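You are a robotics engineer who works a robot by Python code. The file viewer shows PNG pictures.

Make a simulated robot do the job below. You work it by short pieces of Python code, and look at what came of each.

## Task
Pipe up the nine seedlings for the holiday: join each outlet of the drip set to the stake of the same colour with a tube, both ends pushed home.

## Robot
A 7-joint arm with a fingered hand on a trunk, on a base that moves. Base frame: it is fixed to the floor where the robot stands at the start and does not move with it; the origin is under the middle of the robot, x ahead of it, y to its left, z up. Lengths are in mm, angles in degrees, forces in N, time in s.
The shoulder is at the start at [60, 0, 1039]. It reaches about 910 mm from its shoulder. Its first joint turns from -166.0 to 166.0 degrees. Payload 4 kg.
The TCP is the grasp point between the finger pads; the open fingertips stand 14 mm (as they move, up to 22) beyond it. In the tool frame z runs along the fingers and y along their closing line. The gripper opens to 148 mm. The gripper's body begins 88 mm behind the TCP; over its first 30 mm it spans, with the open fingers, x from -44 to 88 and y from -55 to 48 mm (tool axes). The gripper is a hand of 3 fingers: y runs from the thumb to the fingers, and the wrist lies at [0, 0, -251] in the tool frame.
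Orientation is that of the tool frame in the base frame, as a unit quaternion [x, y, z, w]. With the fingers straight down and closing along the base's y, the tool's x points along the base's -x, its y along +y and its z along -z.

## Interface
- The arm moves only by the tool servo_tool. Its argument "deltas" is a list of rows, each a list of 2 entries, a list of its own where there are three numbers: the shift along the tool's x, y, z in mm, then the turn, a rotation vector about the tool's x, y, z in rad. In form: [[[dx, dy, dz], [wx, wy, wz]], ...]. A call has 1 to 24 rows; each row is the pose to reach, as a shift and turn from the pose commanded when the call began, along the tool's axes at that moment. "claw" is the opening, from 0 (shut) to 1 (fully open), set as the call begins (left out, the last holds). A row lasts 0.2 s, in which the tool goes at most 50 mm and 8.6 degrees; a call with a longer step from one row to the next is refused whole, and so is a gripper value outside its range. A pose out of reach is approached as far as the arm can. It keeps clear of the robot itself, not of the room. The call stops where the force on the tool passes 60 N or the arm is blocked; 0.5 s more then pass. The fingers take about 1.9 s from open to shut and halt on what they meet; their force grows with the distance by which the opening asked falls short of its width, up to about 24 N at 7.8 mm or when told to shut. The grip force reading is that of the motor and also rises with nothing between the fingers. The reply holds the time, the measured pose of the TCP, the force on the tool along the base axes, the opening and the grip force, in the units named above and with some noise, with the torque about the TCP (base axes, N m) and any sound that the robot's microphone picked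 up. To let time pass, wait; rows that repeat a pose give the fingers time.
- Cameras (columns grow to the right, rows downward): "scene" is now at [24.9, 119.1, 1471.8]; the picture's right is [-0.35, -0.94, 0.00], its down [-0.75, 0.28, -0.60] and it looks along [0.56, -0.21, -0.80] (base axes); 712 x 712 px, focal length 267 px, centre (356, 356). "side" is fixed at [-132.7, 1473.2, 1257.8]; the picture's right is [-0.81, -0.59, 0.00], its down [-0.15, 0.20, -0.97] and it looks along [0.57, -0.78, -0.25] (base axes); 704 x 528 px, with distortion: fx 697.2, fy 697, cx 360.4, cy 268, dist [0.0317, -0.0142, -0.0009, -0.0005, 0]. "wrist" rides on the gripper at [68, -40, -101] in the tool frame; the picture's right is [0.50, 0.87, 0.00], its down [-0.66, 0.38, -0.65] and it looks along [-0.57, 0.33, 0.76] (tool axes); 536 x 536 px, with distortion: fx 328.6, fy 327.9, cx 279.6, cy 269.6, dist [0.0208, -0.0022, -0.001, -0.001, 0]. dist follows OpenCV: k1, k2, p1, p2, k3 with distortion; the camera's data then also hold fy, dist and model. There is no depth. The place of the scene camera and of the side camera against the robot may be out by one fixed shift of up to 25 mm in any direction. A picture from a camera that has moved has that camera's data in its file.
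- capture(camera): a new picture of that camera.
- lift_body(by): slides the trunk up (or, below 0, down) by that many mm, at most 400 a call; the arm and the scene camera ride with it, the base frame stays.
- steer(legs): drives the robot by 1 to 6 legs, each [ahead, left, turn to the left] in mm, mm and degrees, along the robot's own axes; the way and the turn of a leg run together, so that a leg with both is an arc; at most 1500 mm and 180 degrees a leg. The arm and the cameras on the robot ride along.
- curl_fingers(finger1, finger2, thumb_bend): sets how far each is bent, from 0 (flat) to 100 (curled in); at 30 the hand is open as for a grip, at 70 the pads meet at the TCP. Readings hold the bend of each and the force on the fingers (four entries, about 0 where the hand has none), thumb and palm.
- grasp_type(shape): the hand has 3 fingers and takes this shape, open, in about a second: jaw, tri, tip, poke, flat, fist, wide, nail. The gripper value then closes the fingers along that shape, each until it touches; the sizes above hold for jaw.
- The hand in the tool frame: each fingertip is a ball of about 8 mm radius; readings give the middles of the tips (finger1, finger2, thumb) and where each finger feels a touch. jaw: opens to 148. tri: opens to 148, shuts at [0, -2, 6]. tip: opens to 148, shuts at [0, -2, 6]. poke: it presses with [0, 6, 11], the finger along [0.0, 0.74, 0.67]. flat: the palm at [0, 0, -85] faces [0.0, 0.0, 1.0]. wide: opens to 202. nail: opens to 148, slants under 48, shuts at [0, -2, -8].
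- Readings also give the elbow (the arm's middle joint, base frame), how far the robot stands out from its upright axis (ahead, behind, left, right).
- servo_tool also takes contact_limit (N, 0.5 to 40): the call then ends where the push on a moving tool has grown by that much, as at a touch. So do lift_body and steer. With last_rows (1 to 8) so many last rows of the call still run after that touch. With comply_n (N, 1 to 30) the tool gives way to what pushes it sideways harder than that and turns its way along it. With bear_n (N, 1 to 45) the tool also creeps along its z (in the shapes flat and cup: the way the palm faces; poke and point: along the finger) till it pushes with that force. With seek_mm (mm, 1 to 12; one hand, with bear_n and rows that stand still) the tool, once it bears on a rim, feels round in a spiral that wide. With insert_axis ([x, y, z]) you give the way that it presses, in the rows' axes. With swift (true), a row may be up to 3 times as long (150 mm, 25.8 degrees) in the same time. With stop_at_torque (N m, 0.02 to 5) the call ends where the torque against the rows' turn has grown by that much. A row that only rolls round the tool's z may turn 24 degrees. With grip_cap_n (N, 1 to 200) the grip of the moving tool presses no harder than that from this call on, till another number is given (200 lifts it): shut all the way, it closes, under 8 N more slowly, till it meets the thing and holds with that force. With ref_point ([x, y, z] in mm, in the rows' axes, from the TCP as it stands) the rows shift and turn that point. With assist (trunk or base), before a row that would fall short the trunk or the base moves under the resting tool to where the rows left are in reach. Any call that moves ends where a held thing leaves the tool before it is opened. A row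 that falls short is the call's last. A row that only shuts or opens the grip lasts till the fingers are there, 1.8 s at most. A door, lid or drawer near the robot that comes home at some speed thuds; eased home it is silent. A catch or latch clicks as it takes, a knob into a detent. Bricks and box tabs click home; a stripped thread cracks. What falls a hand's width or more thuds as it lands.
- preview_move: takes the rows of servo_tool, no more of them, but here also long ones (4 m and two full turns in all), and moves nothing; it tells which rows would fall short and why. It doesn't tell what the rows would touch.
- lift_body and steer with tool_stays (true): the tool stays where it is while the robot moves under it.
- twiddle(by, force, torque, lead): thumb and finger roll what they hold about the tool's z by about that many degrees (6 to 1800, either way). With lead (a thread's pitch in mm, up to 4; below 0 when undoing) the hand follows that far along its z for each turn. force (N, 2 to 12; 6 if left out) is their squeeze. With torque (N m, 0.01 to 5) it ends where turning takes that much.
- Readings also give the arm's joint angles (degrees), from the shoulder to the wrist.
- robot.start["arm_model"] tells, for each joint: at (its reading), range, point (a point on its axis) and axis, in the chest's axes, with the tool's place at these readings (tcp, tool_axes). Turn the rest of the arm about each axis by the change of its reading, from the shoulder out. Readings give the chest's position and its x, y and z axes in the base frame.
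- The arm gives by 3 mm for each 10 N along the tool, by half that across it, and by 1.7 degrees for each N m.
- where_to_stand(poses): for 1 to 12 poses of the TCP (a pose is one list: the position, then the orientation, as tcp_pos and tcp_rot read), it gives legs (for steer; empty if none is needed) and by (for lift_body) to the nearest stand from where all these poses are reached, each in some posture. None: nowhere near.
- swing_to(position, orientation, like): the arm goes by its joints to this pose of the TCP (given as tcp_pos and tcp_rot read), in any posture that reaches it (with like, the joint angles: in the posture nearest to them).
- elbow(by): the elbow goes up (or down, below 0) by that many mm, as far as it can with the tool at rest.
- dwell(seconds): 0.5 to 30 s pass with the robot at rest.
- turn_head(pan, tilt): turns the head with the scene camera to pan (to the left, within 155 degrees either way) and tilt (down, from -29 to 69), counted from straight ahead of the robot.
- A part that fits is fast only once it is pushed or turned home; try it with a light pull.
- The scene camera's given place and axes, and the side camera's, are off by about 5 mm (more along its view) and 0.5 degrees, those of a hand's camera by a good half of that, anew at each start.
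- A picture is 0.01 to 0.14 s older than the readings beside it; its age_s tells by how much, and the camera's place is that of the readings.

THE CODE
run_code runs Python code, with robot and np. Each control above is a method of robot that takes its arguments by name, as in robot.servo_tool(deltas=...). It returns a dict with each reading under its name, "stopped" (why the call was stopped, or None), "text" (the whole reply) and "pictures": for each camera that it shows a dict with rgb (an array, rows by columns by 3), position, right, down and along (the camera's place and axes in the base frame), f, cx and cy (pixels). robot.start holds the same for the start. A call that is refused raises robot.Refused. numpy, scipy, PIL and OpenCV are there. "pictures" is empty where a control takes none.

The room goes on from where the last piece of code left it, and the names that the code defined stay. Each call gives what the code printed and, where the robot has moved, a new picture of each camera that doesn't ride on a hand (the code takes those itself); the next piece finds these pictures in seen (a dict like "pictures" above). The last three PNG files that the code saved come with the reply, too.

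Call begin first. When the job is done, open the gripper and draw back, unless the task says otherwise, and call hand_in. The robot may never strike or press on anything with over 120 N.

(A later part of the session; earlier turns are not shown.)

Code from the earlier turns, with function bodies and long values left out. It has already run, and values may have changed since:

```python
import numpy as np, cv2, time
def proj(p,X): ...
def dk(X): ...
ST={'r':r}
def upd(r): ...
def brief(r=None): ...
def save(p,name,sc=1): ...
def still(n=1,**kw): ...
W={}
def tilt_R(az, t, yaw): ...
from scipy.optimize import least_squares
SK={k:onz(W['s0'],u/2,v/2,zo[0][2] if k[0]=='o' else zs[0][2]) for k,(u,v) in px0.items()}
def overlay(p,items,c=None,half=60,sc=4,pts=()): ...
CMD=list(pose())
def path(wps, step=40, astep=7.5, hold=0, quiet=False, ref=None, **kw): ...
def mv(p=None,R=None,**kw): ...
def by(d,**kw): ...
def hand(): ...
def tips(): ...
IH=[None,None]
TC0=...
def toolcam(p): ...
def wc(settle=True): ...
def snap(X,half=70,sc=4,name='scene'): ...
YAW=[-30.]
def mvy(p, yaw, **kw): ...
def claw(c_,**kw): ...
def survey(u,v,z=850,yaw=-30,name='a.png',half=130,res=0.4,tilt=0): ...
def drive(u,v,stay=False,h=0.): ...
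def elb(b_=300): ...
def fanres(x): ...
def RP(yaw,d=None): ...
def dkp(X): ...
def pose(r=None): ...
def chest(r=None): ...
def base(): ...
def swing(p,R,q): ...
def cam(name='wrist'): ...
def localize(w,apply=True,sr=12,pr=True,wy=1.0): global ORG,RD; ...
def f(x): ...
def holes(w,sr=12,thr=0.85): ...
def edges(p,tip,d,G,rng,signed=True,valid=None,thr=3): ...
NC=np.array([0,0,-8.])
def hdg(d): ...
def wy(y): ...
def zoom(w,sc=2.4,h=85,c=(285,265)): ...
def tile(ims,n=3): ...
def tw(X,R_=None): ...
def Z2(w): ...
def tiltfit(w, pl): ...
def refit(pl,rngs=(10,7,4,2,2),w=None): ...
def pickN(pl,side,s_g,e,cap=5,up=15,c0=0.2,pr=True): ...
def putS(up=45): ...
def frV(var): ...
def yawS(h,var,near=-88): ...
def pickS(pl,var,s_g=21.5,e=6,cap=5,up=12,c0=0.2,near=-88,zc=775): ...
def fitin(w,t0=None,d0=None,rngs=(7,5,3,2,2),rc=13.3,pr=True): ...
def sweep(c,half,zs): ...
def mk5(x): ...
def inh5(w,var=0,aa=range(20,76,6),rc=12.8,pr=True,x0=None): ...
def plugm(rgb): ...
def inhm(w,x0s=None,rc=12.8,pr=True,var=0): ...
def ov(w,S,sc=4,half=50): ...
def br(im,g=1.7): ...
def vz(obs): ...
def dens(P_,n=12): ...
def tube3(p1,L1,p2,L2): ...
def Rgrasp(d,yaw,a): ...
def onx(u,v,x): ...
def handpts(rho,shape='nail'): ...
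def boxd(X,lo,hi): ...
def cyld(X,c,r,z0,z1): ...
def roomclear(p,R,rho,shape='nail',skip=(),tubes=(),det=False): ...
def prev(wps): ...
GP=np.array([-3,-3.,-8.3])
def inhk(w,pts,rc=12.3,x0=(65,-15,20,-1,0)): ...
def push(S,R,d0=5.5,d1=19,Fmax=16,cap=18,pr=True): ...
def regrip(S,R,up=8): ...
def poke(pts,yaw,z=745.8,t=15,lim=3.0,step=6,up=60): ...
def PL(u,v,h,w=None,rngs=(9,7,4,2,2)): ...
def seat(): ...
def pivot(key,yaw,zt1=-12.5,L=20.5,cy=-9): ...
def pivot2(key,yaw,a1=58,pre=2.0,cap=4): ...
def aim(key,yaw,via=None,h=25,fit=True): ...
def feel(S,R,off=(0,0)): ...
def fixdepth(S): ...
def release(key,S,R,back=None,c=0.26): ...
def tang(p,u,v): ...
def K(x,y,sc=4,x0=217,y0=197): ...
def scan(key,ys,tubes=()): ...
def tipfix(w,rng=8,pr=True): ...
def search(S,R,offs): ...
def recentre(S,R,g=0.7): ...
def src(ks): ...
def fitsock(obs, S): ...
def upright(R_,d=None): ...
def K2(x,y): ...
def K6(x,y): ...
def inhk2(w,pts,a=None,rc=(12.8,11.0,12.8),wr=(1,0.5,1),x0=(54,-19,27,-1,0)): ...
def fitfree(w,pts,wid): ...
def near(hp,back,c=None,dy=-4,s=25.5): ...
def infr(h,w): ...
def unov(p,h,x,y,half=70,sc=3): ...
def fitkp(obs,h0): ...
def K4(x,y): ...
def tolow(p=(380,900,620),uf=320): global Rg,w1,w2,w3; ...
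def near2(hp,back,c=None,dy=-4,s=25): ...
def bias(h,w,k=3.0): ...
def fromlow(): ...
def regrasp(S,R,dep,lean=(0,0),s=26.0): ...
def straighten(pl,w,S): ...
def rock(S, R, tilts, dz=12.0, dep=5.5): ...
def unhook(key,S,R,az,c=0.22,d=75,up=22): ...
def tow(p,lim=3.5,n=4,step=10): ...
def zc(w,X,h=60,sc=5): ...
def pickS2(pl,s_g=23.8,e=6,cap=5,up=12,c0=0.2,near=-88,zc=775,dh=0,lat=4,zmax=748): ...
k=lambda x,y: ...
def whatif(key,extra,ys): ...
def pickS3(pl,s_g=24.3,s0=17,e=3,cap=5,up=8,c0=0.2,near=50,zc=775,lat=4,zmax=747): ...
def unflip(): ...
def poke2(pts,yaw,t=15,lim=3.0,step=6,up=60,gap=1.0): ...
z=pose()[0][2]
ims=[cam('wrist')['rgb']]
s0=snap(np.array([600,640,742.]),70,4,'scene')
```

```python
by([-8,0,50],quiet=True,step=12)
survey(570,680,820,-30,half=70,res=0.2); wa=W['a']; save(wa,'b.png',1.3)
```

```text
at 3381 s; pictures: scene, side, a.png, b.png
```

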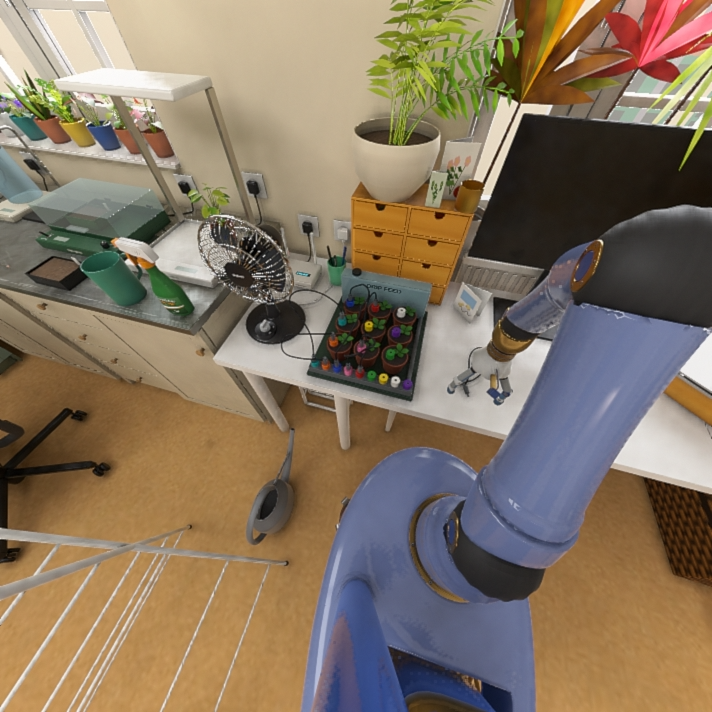

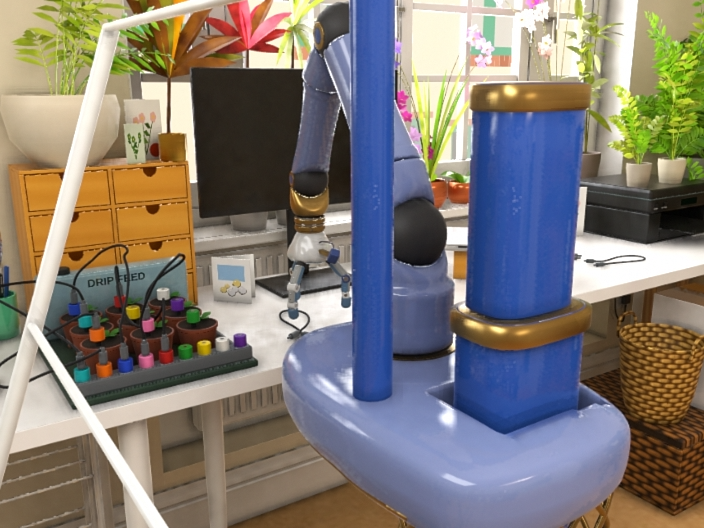

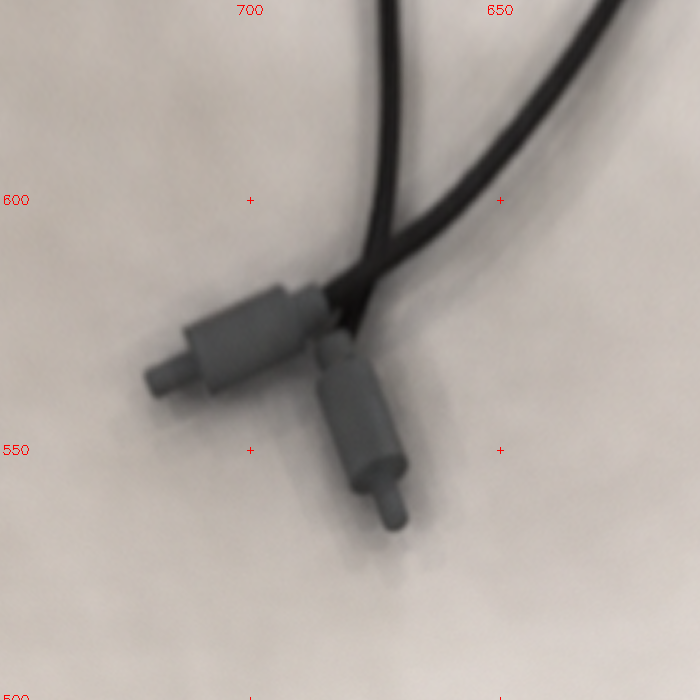

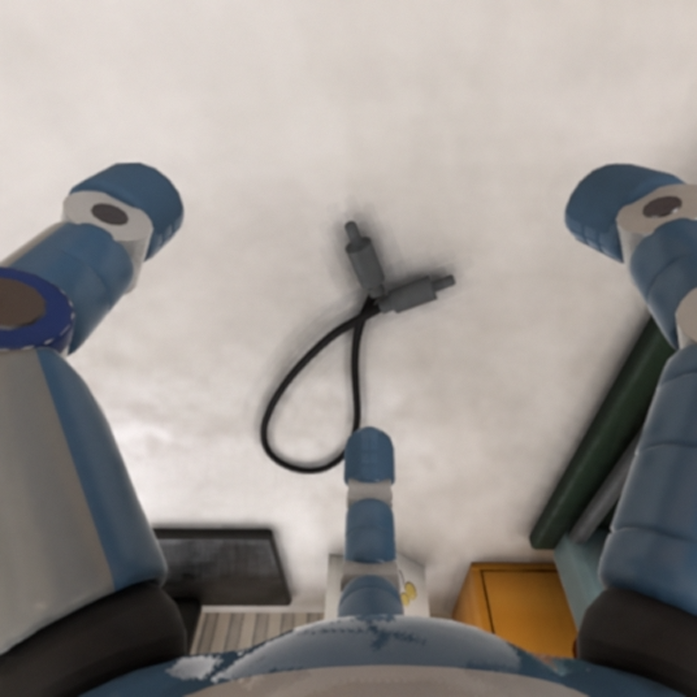

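```python
print(poke2([(538,694),(541,678),(546,664),(550,656)],-180,gap=1.5,step=3))
survey(570,685,820,-60,half=70,res=0.2); pl=PL(563,720,117)
```

```text
t 3392.5 pos [538.69 639.4  764.46] F [-0.16 -0.39  0.8 ] w 100.6 gf 0.0 q [-35, 46, -47, 122, 38, 28, 54] stop stopped in row 11: the force on the tool changed by as much as was asked; the commanded pose now lies on the row's line, as far along as the tool got 
z 744.6807552540079
None
plug [563.62 721.37 742.4 ] 115.1 (0.02, [87])
at 3402 s; pictures: scene, side, a.png
```

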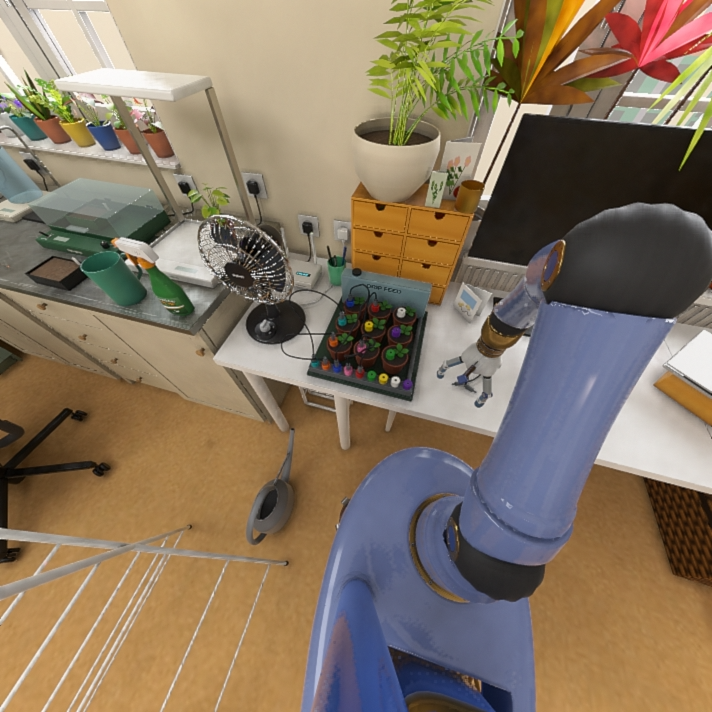

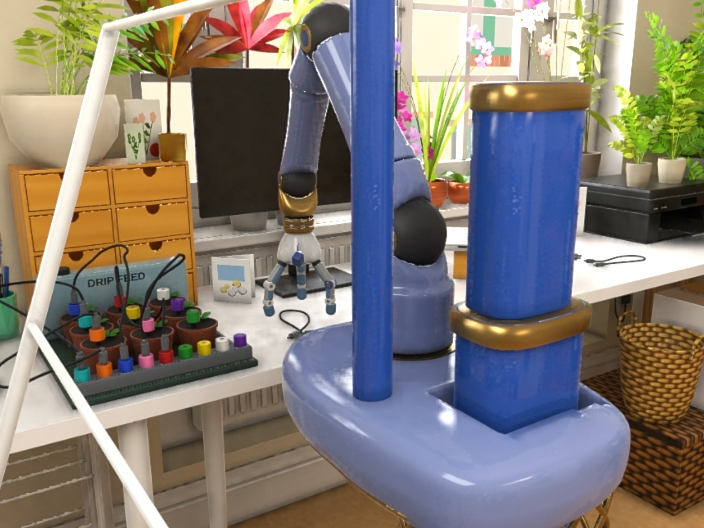

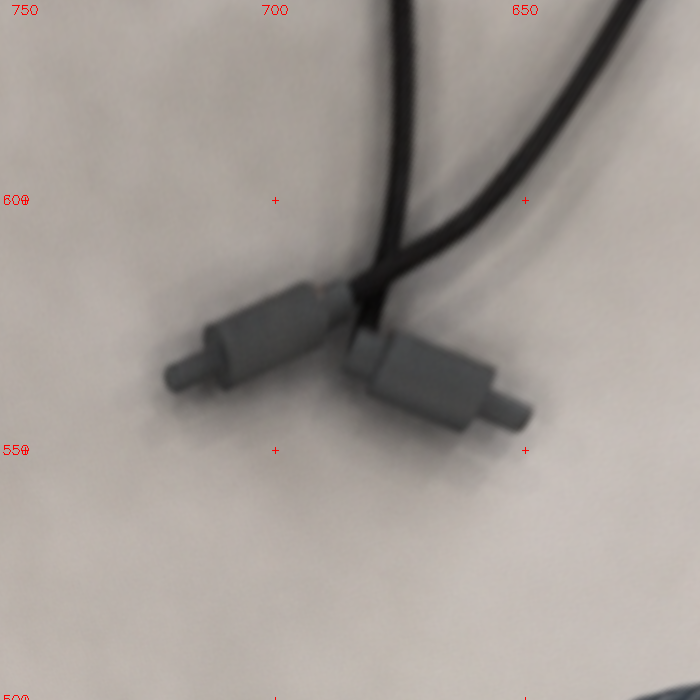

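```python
ok=pickS2(pl,s_g=23.8,c0=0.19,e=3,near=-60,zc=775,up=10,zmax=747.5); print(ok)
if ok: save(br(seat(),1.4),'b.png')
```

```text
refit [0.21 0.35 0.  ] 114.6 (0.04, [111])
t 3411.2 pos [577.35 703.05 734.36] F [-0.19  1.22  1.3 ] w 28.3 gf 0.1 q [-2, 42, -10, 111, 19, 30, -45] stop stopped in row 15: the force on the tool changed by as much as was asked; the commanded pose now lies on the row's line, as far along as the tool got 
z1 742.3694393316183
  tips [[19.0, 10.7, -8.3], [-18.6, 11.4, -8.4], [-0.3, -22.0, -8.4]] ff [0.0, 1.4, 0.0, 0.0, 0.0, 0.1] gf 0.1 touch [None, [-19.2, 11.2, -1.0], None] F [-0.19  1.22  1.3 ]
  tips [[13.6, 7.6, -9.6], [-11.9, 7.3, -9.1], [-0.1, -16.0, -8.0]] ff [2.4, 2.9, 0.0, 0.0, 4.8, 0.1] gf 4.7 touch [[12.3, 0.2, -6.9], [-10.2, 0.7, -8.4], [0.2, -11.7, -7.0]] F [-0.5 -0.1 -1.1]
True
  tips [[8.3, 7.7, -10.4], [-9.0, 8.0, -9.0], [0.8, -15.0, -7.9]] ff [4.8, 6.0, 0.1, 0.1, 8.7, 0.0] gf 8.6 touch [[6.8, 0.7, -5.5], [-7.6, 3.4, -7.9], [1.2, -9.6, -6.5]] F [-0.29  0.42 -0.9 ]
at 3418 s; pictures: scene, side, p.png, b.png
```

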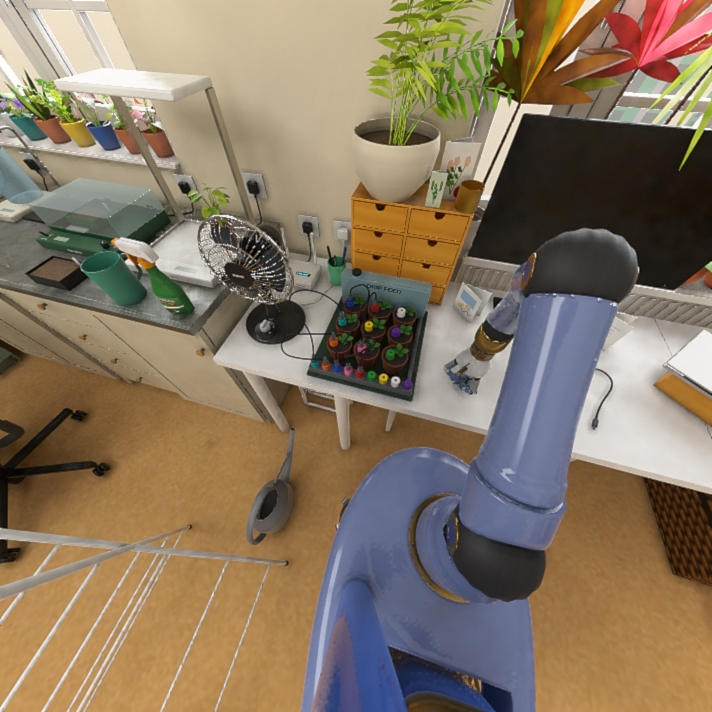

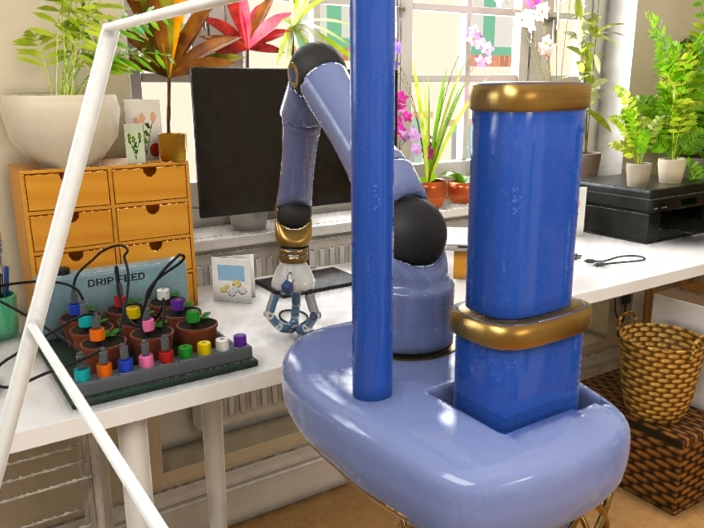

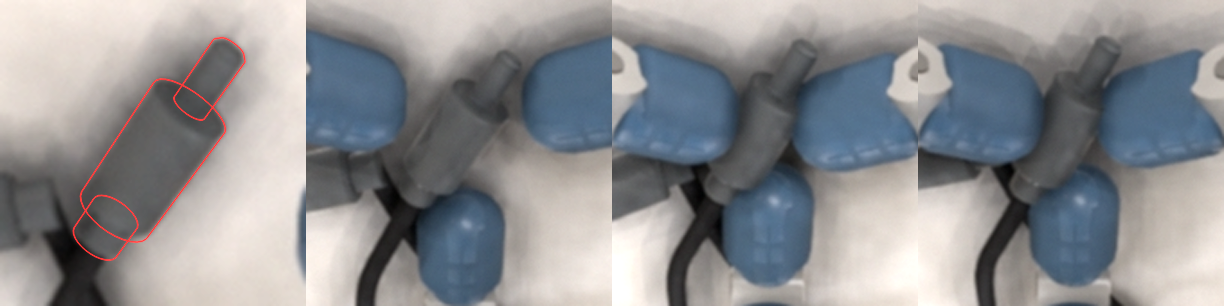

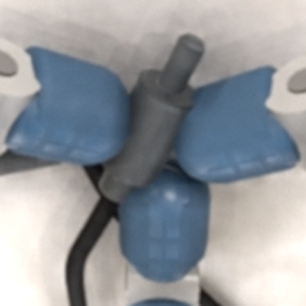

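```python
r=mvy([600,720,830],-70,step=10,quiet=True); hand()
r=mvy([625,840,890],-80,step=12,quiet=True); drive(100,760,stay=True); elb(100)
r=mvy([650,935,885],-85,step=12,quiet=True); w=wc(); localize(w,sr=16); hand()
print(pivot('s_purple',-85,zt1=-14.5)); save(br(zoom(W['p'],4,75,(285,245)),1.6),'a.png')
```

```text
tips [[8.3, 7.7, -10.4], [-8.2, 8.0, -8.4], [0.8, -15.0, -7.9]] ff [4.9, 5.9, 0.1, 0.0, 8.7, 0.0] gf 8.4 touch [[6.4, 0.9, -5.0], [-7.5, 3.6, -8.3], [1.6, -10.3, -6.1]] F [-0.84 -0.57  0.5 ]
base (array([ 99.36, 761.5 ]), 0.8975648493161863) None
t 3426.4 pos [625.12 840.5  888.26] F [-0.21 -0.52  0.1 ] w 12.4 gf 8.8 q [-23, 30, -19, 99, 11, 53, -9] stop None 
loc n 3 shift [ 0.13  0.19 -1.03 -0.09] res 0.62
  tips [[8.3, 7.7, -10.4], [-8.2, 8.0, -8.4], [0.8, -15.0, -7.9]] ff [4.8, 5.7, 0.0, 0.0, 8.7, 0.0] gf 9.1 touch [[8.0, 1.3, -5.0], [-7.1, 2.9, -7.5], [1.0, -10.5, -7.4]] F [ 0.19 -0.46 -0.3 ]
loc n 3 shift [ 0.2   0.12 -0.25 -0.02] res 0.24
loc n 2 shift [0.26 0.24 0.2  0.02] res 0.03
pivot F [3.5, 3.8, 4.2, 3.5, 3.7, 0.6, 0.7]
  tips [[10.1, 8.4, -9.0], [-8.8, 7.2, -9.1], [-0.1, -15.2, -8.1]] ff [2.6, 2.4, 0.0, 0.0, 4.3, 0.1] gf 3.3 touch [[7.9, 1.2, -3.4], [-6.8, 1.7, -10.9], [1.5, -9.4, -7.3]] F [0.76 1.3  0.7 ]
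  tips [[8.3, 7.4, -9.6], [-7.3, 7.5, -9.2], [-0.6, -13.8, -7.0]] ff [6.5, 5.9, 0.0, 0.0, 10.0, 0.0] gf 8.3 touch [[5.8, 1.5, -4.4], [-5.4, 3.1, -8.9], [1.0, -10.2, -7.3]] F [0.7 0.4 0. ]
inhand tip [21.32 -7.05  8.77] d [ 0.73 -0.12  0.67] x [42.3  -9.66 28.05 -3.37 -2.17] err 31.2 r [12.5 12.  10.5] s [23.7 34.8 25.8] []
True
at 3447 s; pictures: scene, side, p.png, a.png
```

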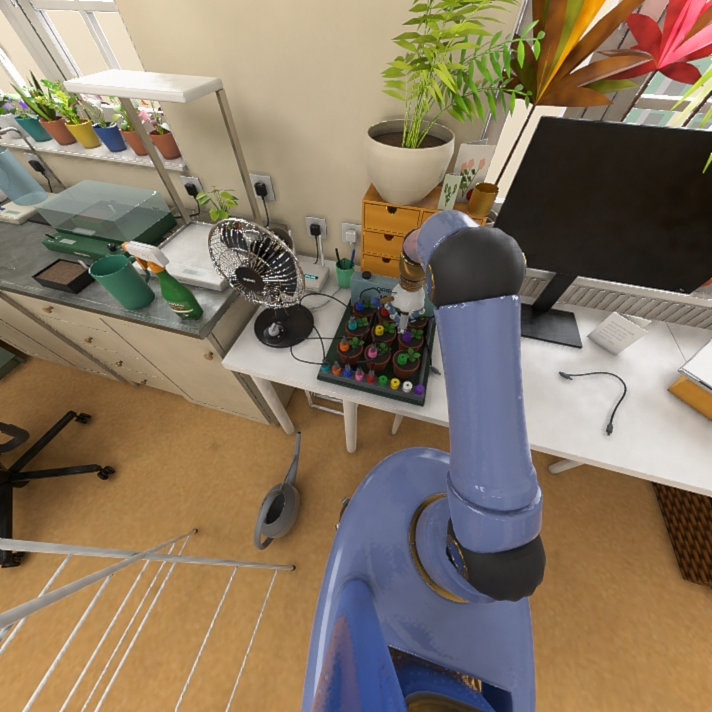

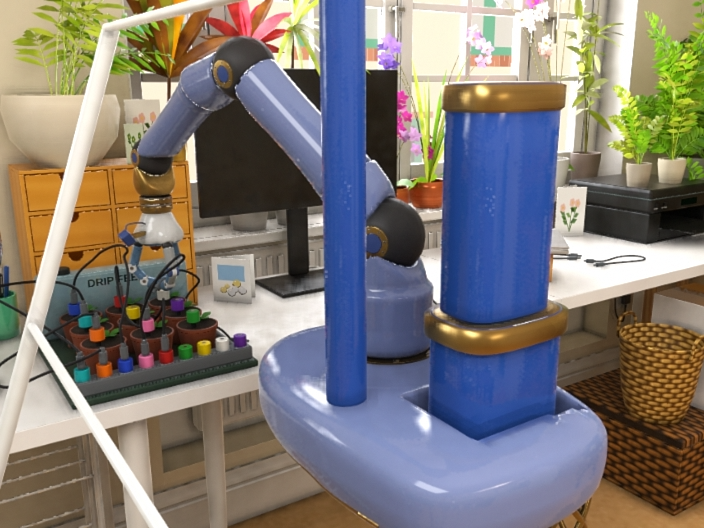

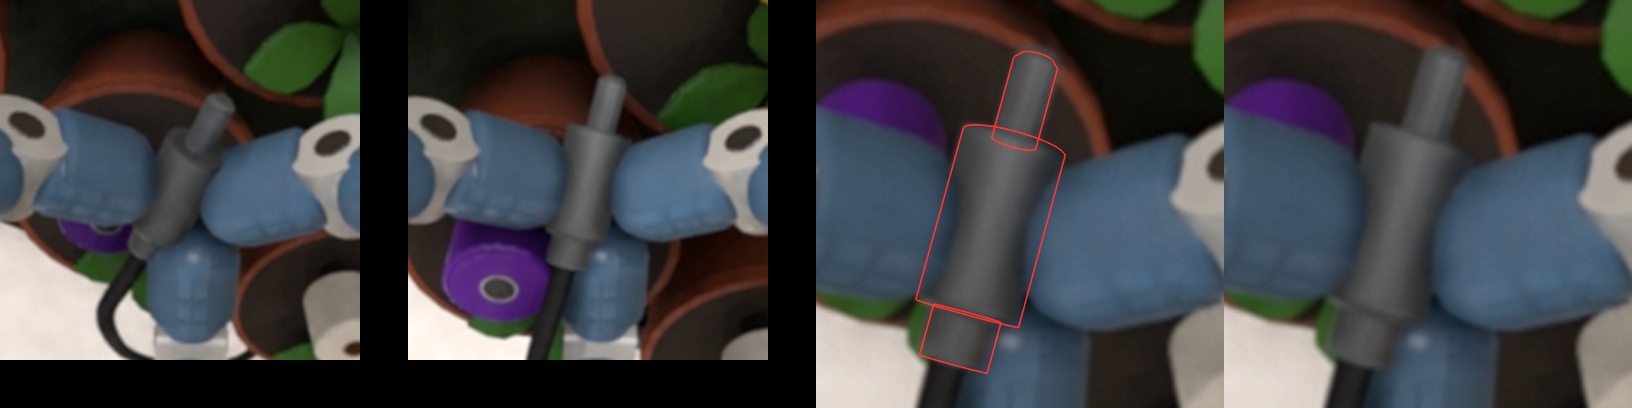

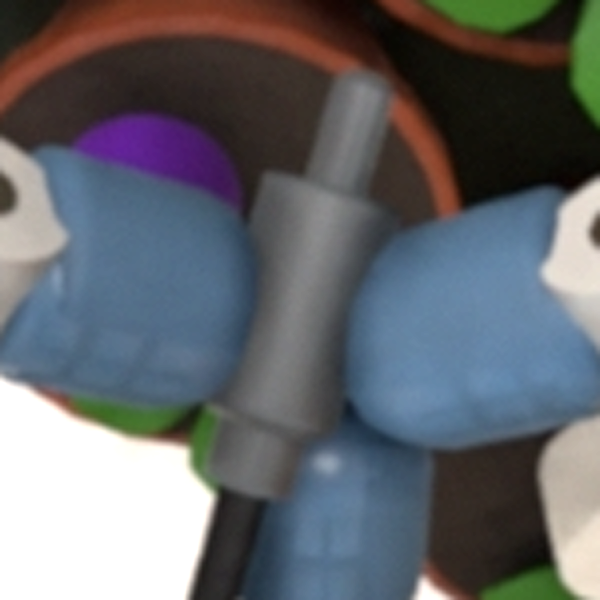

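```python
def touches(n=3):
    A=[];B=[]
    for i in range(n):
        r=upd(robot.dwell(seconds=0.5)); ft=r['fingertips']; 
        A.append(tips()); B.append(TOUCH(r))
    return np.mean(A,0),np.mean(B,0)
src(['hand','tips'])
r=mvy([630,850,920],-80,step=20,quiet=True)
r=mvy([580,730,910],-40,step=20,quiet=True)
drive(-50,760,stay=True)
r=mvy([470,740,910],0,step=15,quiet=True)
r=mvy([380,800,900],5,step=15,quiet=True); r=mv([375,860,860],step=15,quiet=True); upd(robot.dwell(seconds=1)); s0=snap(np.array([450,850,780.]),110,3,'side')
save(s0,'a.png'); hand()
```

```text
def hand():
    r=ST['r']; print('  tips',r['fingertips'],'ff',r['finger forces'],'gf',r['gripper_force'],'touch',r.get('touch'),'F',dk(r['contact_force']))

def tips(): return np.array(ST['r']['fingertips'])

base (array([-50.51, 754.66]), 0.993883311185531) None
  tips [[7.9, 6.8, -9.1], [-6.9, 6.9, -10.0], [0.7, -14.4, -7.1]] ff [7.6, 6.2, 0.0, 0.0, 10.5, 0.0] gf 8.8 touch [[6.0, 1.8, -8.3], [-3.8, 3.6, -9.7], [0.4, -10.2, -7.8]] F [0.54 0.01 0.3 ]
at 3468 s; pictures: scene, side, a.png
```

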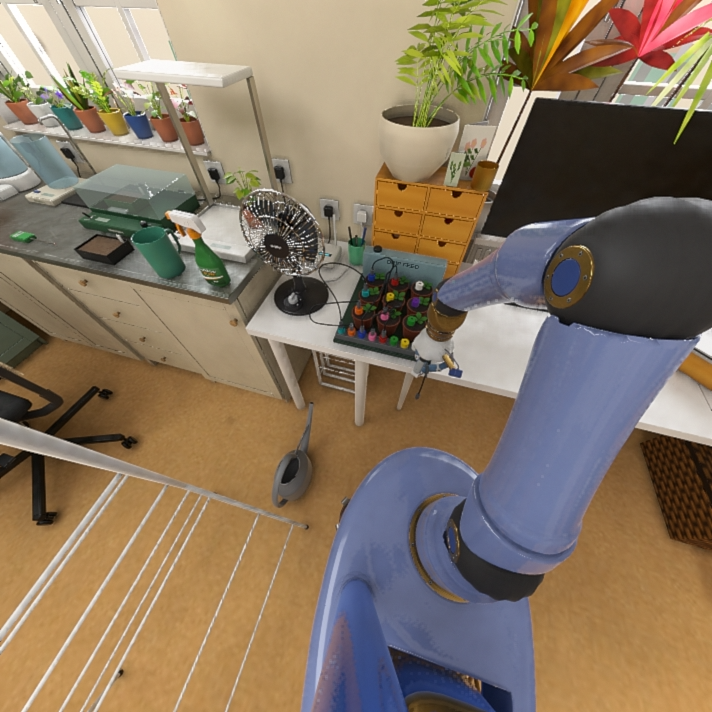

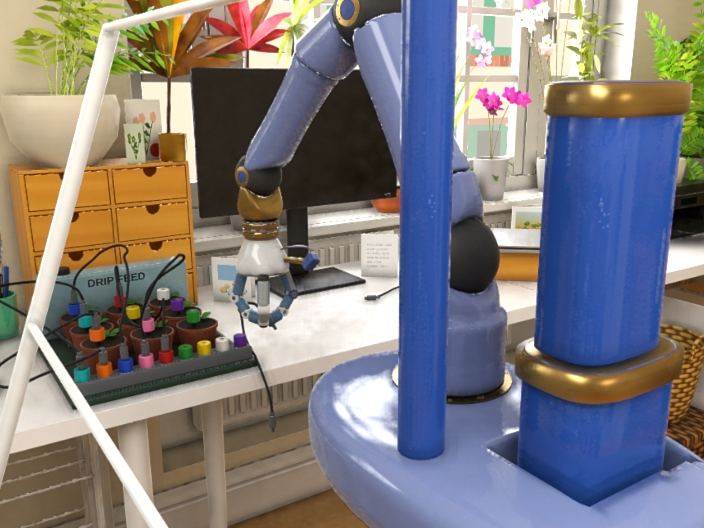

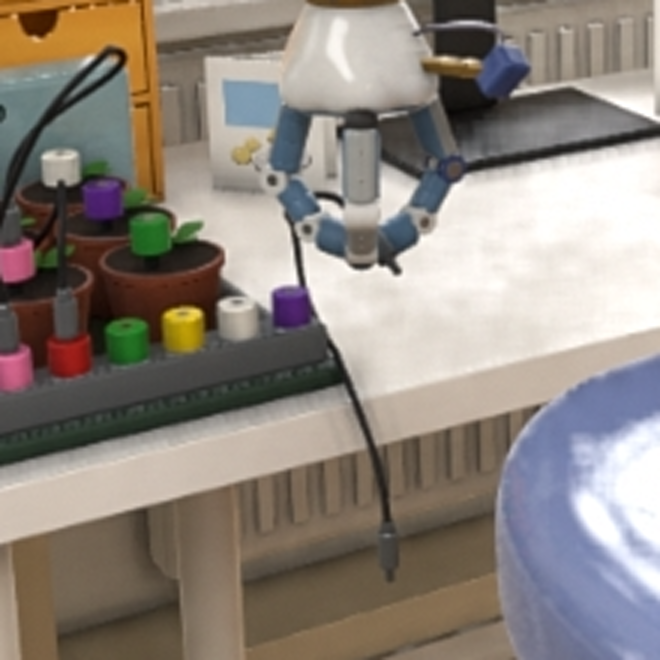

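```python
r=mvy([430,880,890],5,step=15,quiet=True); w=wc(); localize(w,sr=16); w=wc(); localize(w)
R=RP(5); YAW[0]=5
r=mv(np.array([450,905,855.]),R,ref=IH[0],step=15,quiet=True)
r=mv(np.array([488,942,835.]),R,ref=IH[0],step=10,contact_limit=3)
w=wc(); localize(w,apply=False); hand()
save(br(zoom(w,4,75,(285,245)),1.8),'b.png'); save(w,'c.png',1.2)
```

```text
loc n 1 shift [ 3.26 -1.3   0.    0.  ] res 0.0
loc n 1 shift [-0.26 -0.19 -0.   -0.  ] res 0.0
t 3482.1 pos [495.53 948.17 858.44] F [0.78 0.22 0.3 ] w 7.8 gf 8.2 q [-43, 29, -21, 131, 2, -25, -68] stop None 
loc n 2 shift [-1.11  0.24  0.31  0.01] res 0.04
  tips [[6.7, 7.3, -10.4], [-7.1, 6.0, -10.7], [0.7, -14.4, -7.1]] ff [8.2, 6.2, 0.0, 0.0, 11.0, 0.0] gf 8.8 touch [[5.7, 3.1, -8.7], [-3.0, 2.2, -10.3], [0.7, -9.4, -7.9]] F [0.14 0.71 0.5 ]
at 3483 s; pictures: scene, side, b.png, c.png
```

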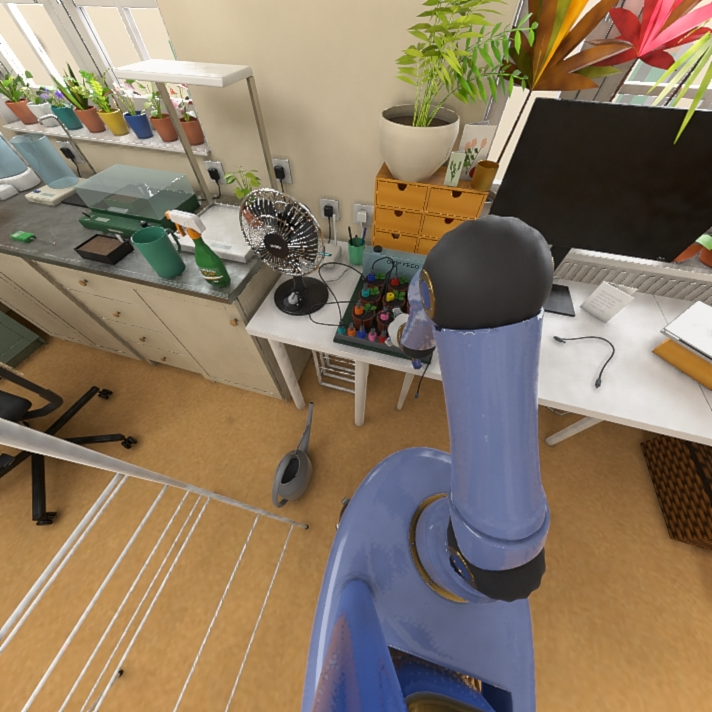

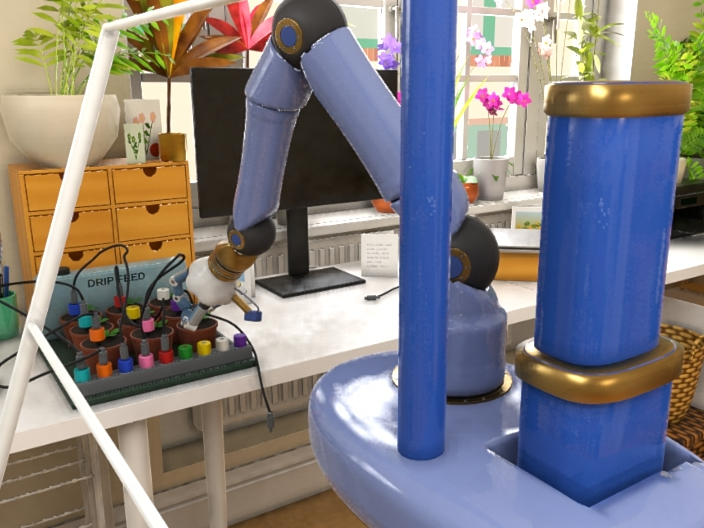

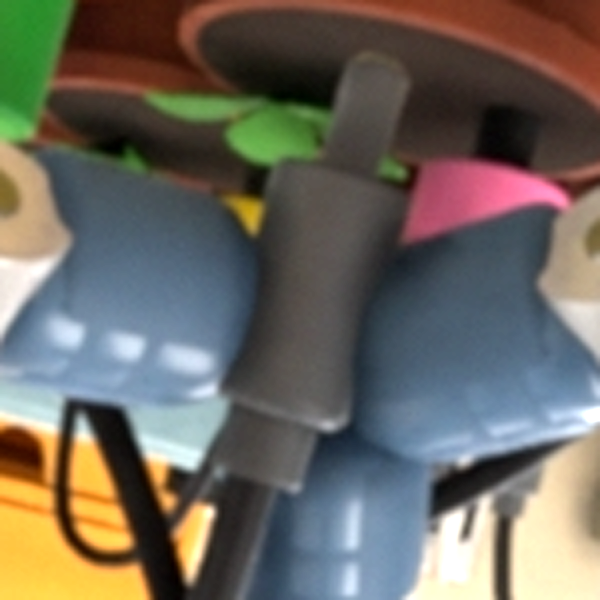

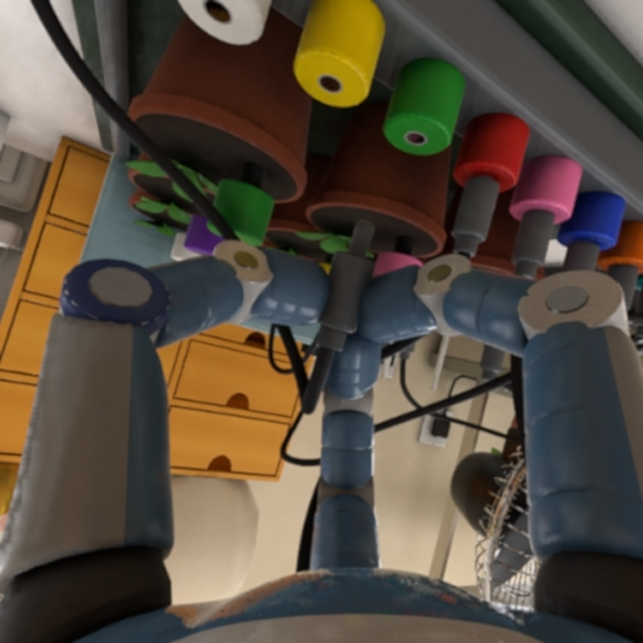

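```python
def inhk3(w,pts,rc=(12,11.3,11.5),x0=(40,-7,28,-4,-2),n=3,a0=39,wa=0.15):
    A=[];B=[]
    for i in range(n):
        r=upd(robot.dwell(seconds=0.5)); A.append(tips()); B.append(np.array([t if t is not None else [np.nan]*3 for t in r['touch']],float))
    T=np.mean(A,0); P=np.nanmean(B,0); q=toolcam(w)
    def parts(t_,d_):
        X=T-t_; perp=X-np.outer(X@d_,d_); n_=np.cross(d_,[0,1,0]); n_/=np.linalg.norm(n_)
        return np.linalg.norm(perp,axis=1),(P-(T-0.48*perp))@n_
    def f(x):
        t_,d_=mk5(x); r_,e_=parts(t_,d_)
        return np.r_[np.concatenate([proj(q,t_-s_*d_)-np.array(uv) for s_,uv in pts]),0.6*(r_-rc),0.9*e_,wa*(x[0]-a0)]
    so=least_squares(f,np.array(x0,float)); x=so.x; IH[:]=mk5(x); ST['ih']=x
    print('inhand tip',IH[0],'d',IH[1],'x',x,'res',so.fun.round(1),'s',(-(T-IH[0])@IH[1]).round(1),'r',parts(*IH)[0].round(1),'dist',np.linalg.norm(IH[0]-TC0['position']).round(1))
    return overlay(q,[IH],c=(285,245),half=75,sc=4)
def aim2(key,yaw,via=None,h=20):
    S=SK[key]; R=RP(yaw); YAW[0]=yaw
    print('clear',roomclear(S-[0,0,11]-R@IH[0],R,(9,9,15),skip=(key,)))
    r=path(([] if via is None else [(np.array(v_,float),R) for v_ in via])+[(S+[0,0,h],R)],ref=IH[0],step=18,quiet=True)
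    w=wc(); localize(w)
    mv(S+[0,0,4],R,ref=IH[0],step=8,quiet=True); w=wc(); x=localize(w,apply=False)
    mv(S+[0,0,3],R,ref=IH[0],quiet=True)
    W['i']=w=wc(); hand(); return S,R,br(ov(w,S),1.6)
im0=inhk3(w,[(0.5,K4(379,63)),(10.8,K4(343,176)),(32.3,K4(285,406)),(38.6,K4(260,474))])
S,R,im=aim2('o_green',4,h=20)
e,im2=feel(S,R)
save(np.hstack([im,br(im2,1.15)]),'a.png'); save(br(im0,1.7),'b.png')
```

```text
inhand tip [24.51 -7.38  8.09] d [ 0.77 -0.14  0.62] x [ 38.15 -10.3   30.25  -2.88  -2.66] res [-0.5  0.3  0.7 -0.1 -1.  -0.   0.5 -0.3 -0.3 -1.  -0.1  0.9  0.3  0.7 -0.1] s [27.3 37.9 26.8] r [11.5  9.6 11.3] dist 121.9
clear (6.0, 'o_red', 3)
loc n 2 shift [-2.46 -0.83  0.54  0.02] res 0.04
loc n 2 shift [ 3.19  0.93  0.45 -0.04] res 0.07
  tips [[6.7, 7.3, -10.4], [-7.1, 6.0, -10.7], [0.7, -14.4, -7.1]] ff [8.2, 6.1, 0.0, 0.0, 10.9, 0.1] gf 8.8 touch [[5.0, 2.7, -9.2], [-3.3, 1.4, -9.3], [1.1, -9.0, -8.9]] F [ 0.43 -0.25 -0.7 ]
t 3490.4 pos [507.13 963.86 816.91] F [ 0.8  -0.86 -1.3 ] w 7.7 gf 12.4 q [-44, 39, -20, 129, 6, -36, -66] stop stopped in row 9: the force on the tool changed by as much as was asked; the commanded pose now lies on the row's line, as far along as the tool got 
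tip [-0.45  0.3  -2.31] F [ 0.8  -0.86 -1.3 ]
at 3492 s; pictures: scene, side, a.png, b.png
```

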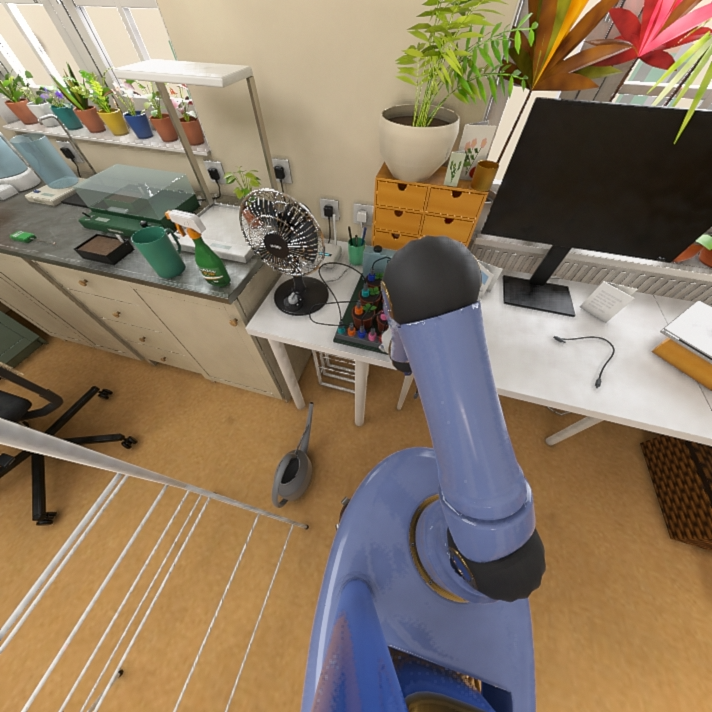

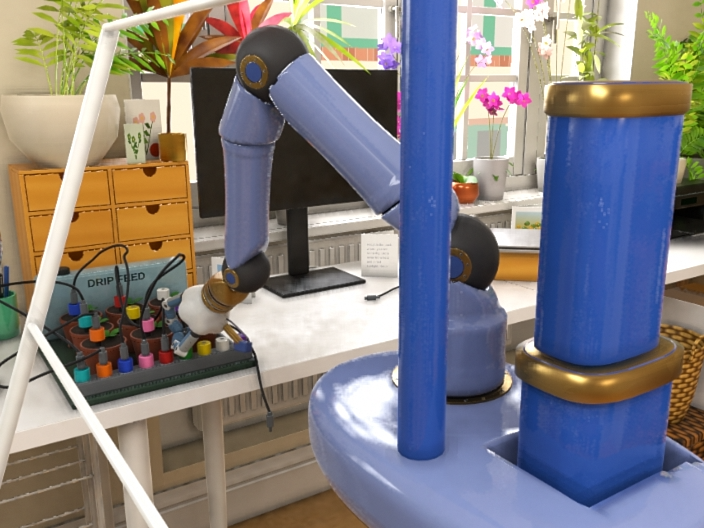

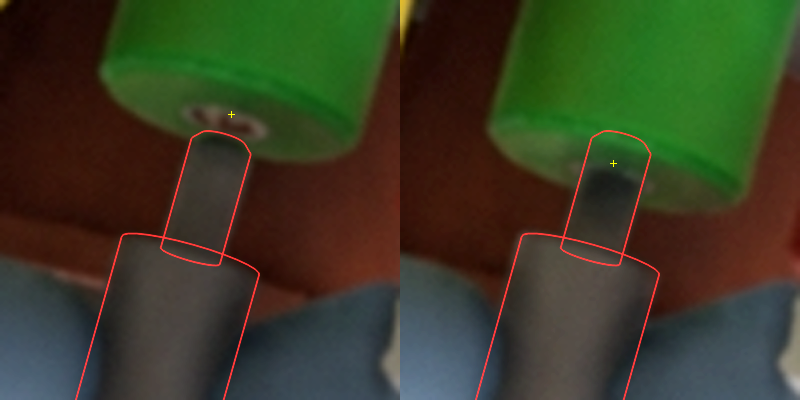

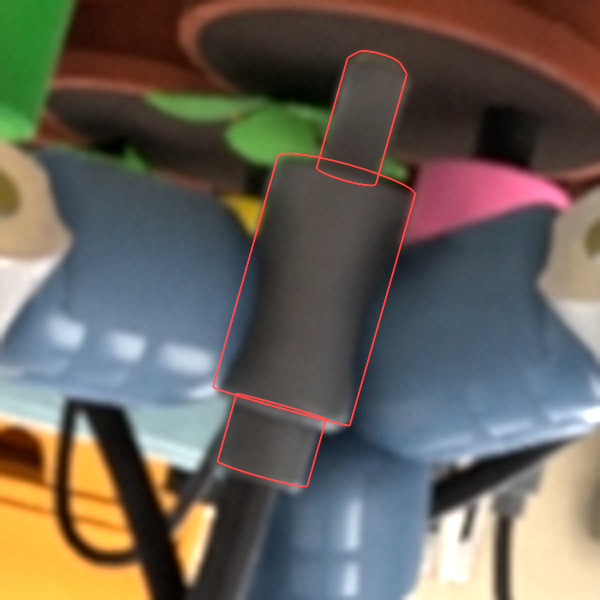

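```python
recentre(S,R)
ok=push(S,R)
w=wc(); save(br(zoom(w,4,75,(285,245)),1.6),'a.png')
```

```text
['heard: snap']
snap [(5.5, -4.4, 4.0), (7.0, -5.9, 5.8), (8.5, -6.2, 6.1), (10.0, -6.8, 7.6), (11.5, -8.0, 10.5), (13.0, -9.3, 7.7), (14.5, -10.2, 7.8), (16.0, -10.6, 12.0)] F [ 1.39  0.04 12.  ]
  tips [[5.5, 7.5, -10.2], [-6.2, 6.1, -10.1], [0.4, -12.8, -8.2]] ff [17.2, 21.2, 0.1, 0.0, 19.6, 0.0] gf 17.9 touch [[4.4, 3.4, -7.9], [-1.1, 3.8, -9.1], [0.6, -9.7, -7.8]] F [ 1.39  0.04 12.  ]
at 3500 s; pictures: scene, side, a.png
```

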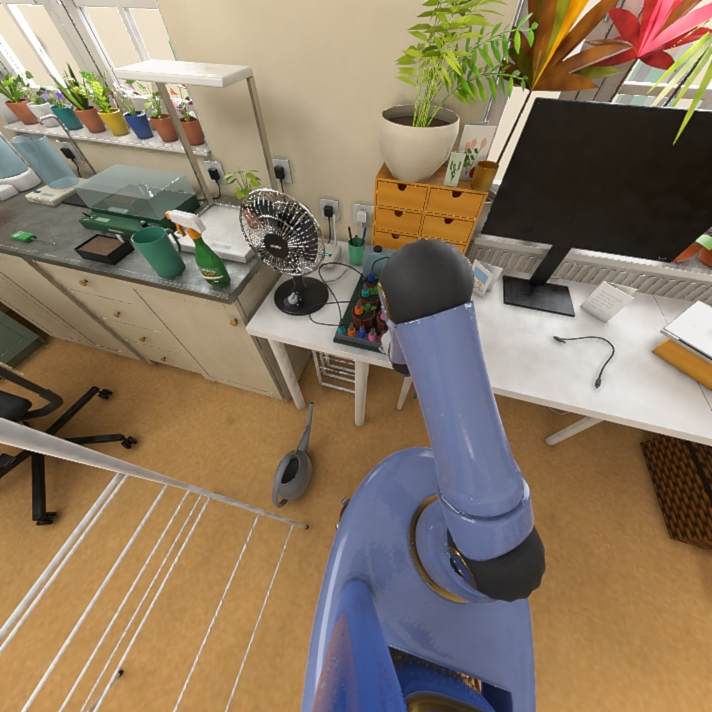

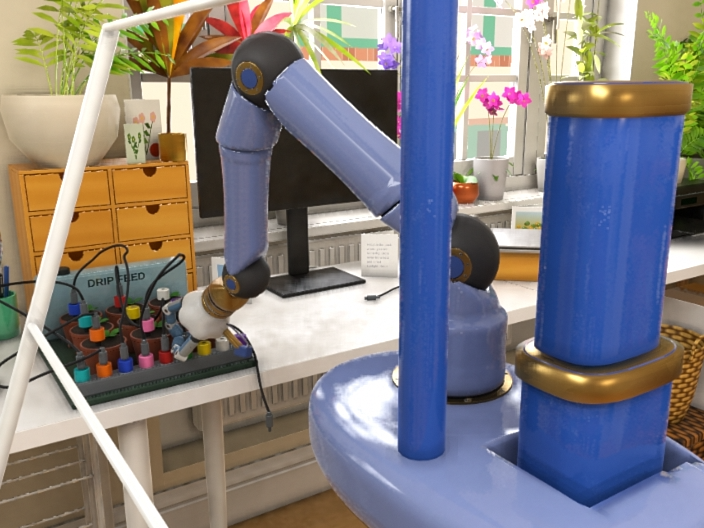

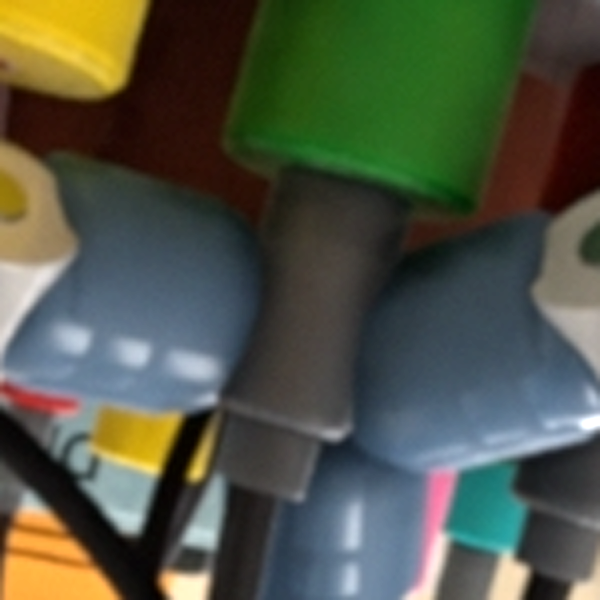

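```python
release('o_green',S,R,back=185,c=0.22)
w=wc(); save(w,'a.png',1.2); brief(ST['r']); save(snap(np.array([450,880,760.]),110,3.5,'side'),'b.png'); print(GP,NC); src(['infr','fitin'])
```

```text
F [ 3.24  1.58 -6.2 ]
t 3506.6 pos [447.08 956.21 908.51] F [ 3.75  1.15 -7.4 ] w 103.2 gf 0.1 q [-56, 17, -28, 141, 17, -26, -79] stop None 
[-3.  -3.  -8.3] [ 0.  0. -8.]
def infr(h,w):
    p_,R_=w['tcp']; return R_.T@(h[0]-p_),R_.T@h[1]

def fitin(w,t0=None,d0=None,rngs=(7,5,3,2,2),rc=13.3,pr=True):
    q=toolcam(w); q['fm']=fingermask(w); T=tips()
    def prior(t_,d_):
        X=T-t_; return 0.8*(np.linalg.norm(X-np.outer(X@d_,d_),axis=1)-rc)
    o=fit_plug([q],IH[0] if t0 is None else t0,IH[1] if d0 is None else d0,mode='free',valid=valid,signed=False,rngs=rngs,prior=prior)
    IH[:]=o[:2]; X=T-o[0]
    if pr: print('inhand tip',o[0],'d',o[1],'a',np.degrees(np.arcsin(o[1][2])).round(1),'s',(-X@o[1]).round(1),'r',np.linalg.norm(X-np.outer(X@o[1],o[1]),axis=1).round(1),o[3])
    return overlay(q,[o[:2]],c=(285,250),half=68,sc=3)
at 3507 s; pictures: scene, side, a.png, b.png
```

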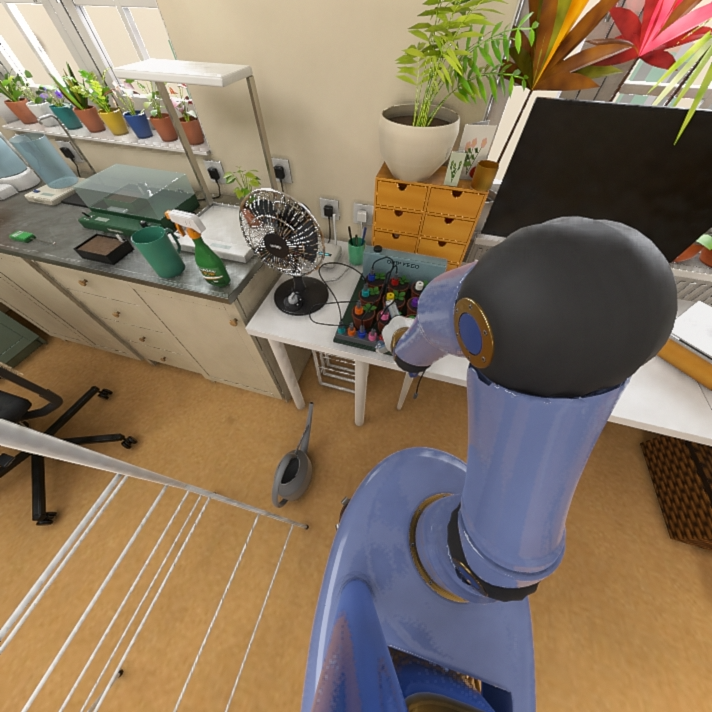

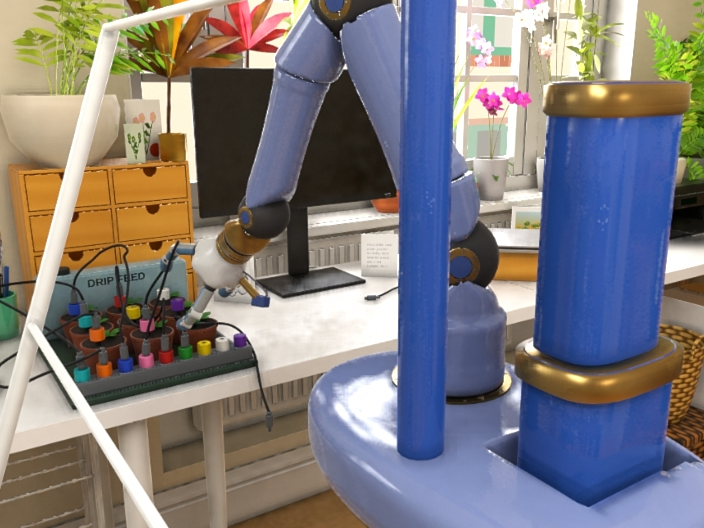

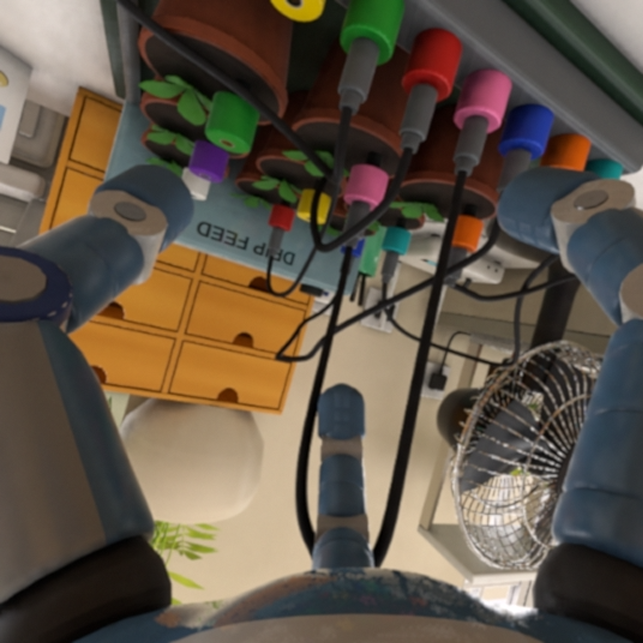

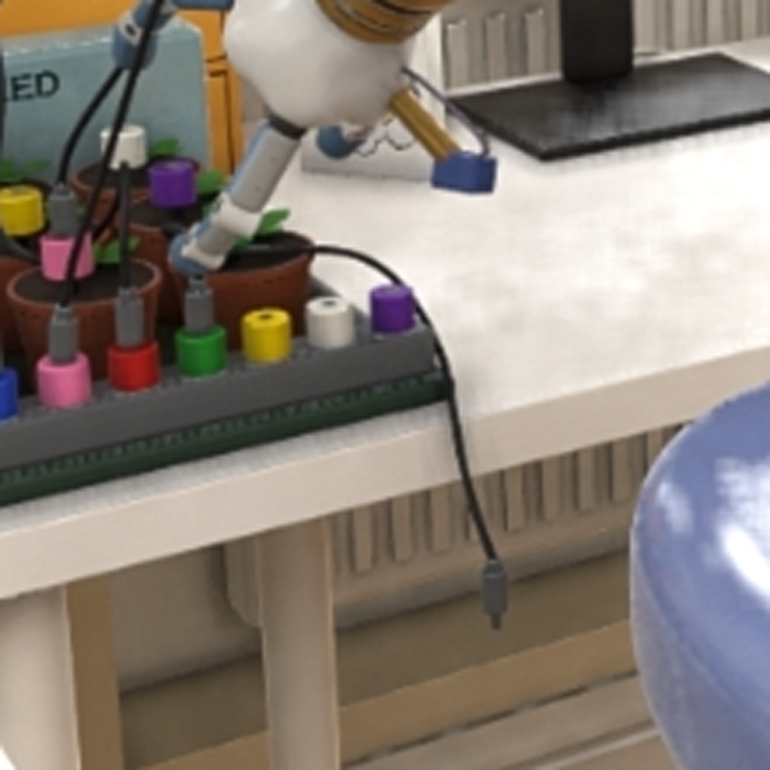

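```python
r=by([5,3,-25],step=8,quiet=True); print(dk(r['contact_force']))
r=by([-10,3,-35],step=8,quiet=True,claw=0.35); print(dk(r['contact_force'])); s0=snap(np.array([470,960,880.]),110,3,'side')
r=by([-70,0,-10],step=6,quiet=True,contact_limit=2.5); brief(r); s1=snap(np.array([470,960,880.]),110,3,'side')
save(tile([s0,s1],2),'b.png'); save(wc(),'a.png',1.2)
```

```text
[-0.62 -0.59  0.5 ]
[-0.05 -0.13 -0.4 ]
OFF [36.99  0.43  4.32] 0.2889601745120247 head pan, tilt: [14.9, 55.1]
t 3510.9 pos [408.08 962.23 845.81] F [ 0.22 -0.01 -1.2 ] w 50.9 gf 0.1 q [-56, 28, -22, 147, 17, -42, -70] stop off 
['out of reach, approached as far as the arm can: row 7 (row 7: joint 4 at its end (1 is at the shoulder); short by 7.0 mm and 0.0 degrees)']
t 3510.9 pos [408.08 962.23 845.81] F [ 0.22 -0.01 -1.2 ] w 50.9 gf 0.1 q [-56, 28, -22, 147, 17, -42, -70] stop off
at 3511 s; pictures: scene, side, b.png, a.png
```

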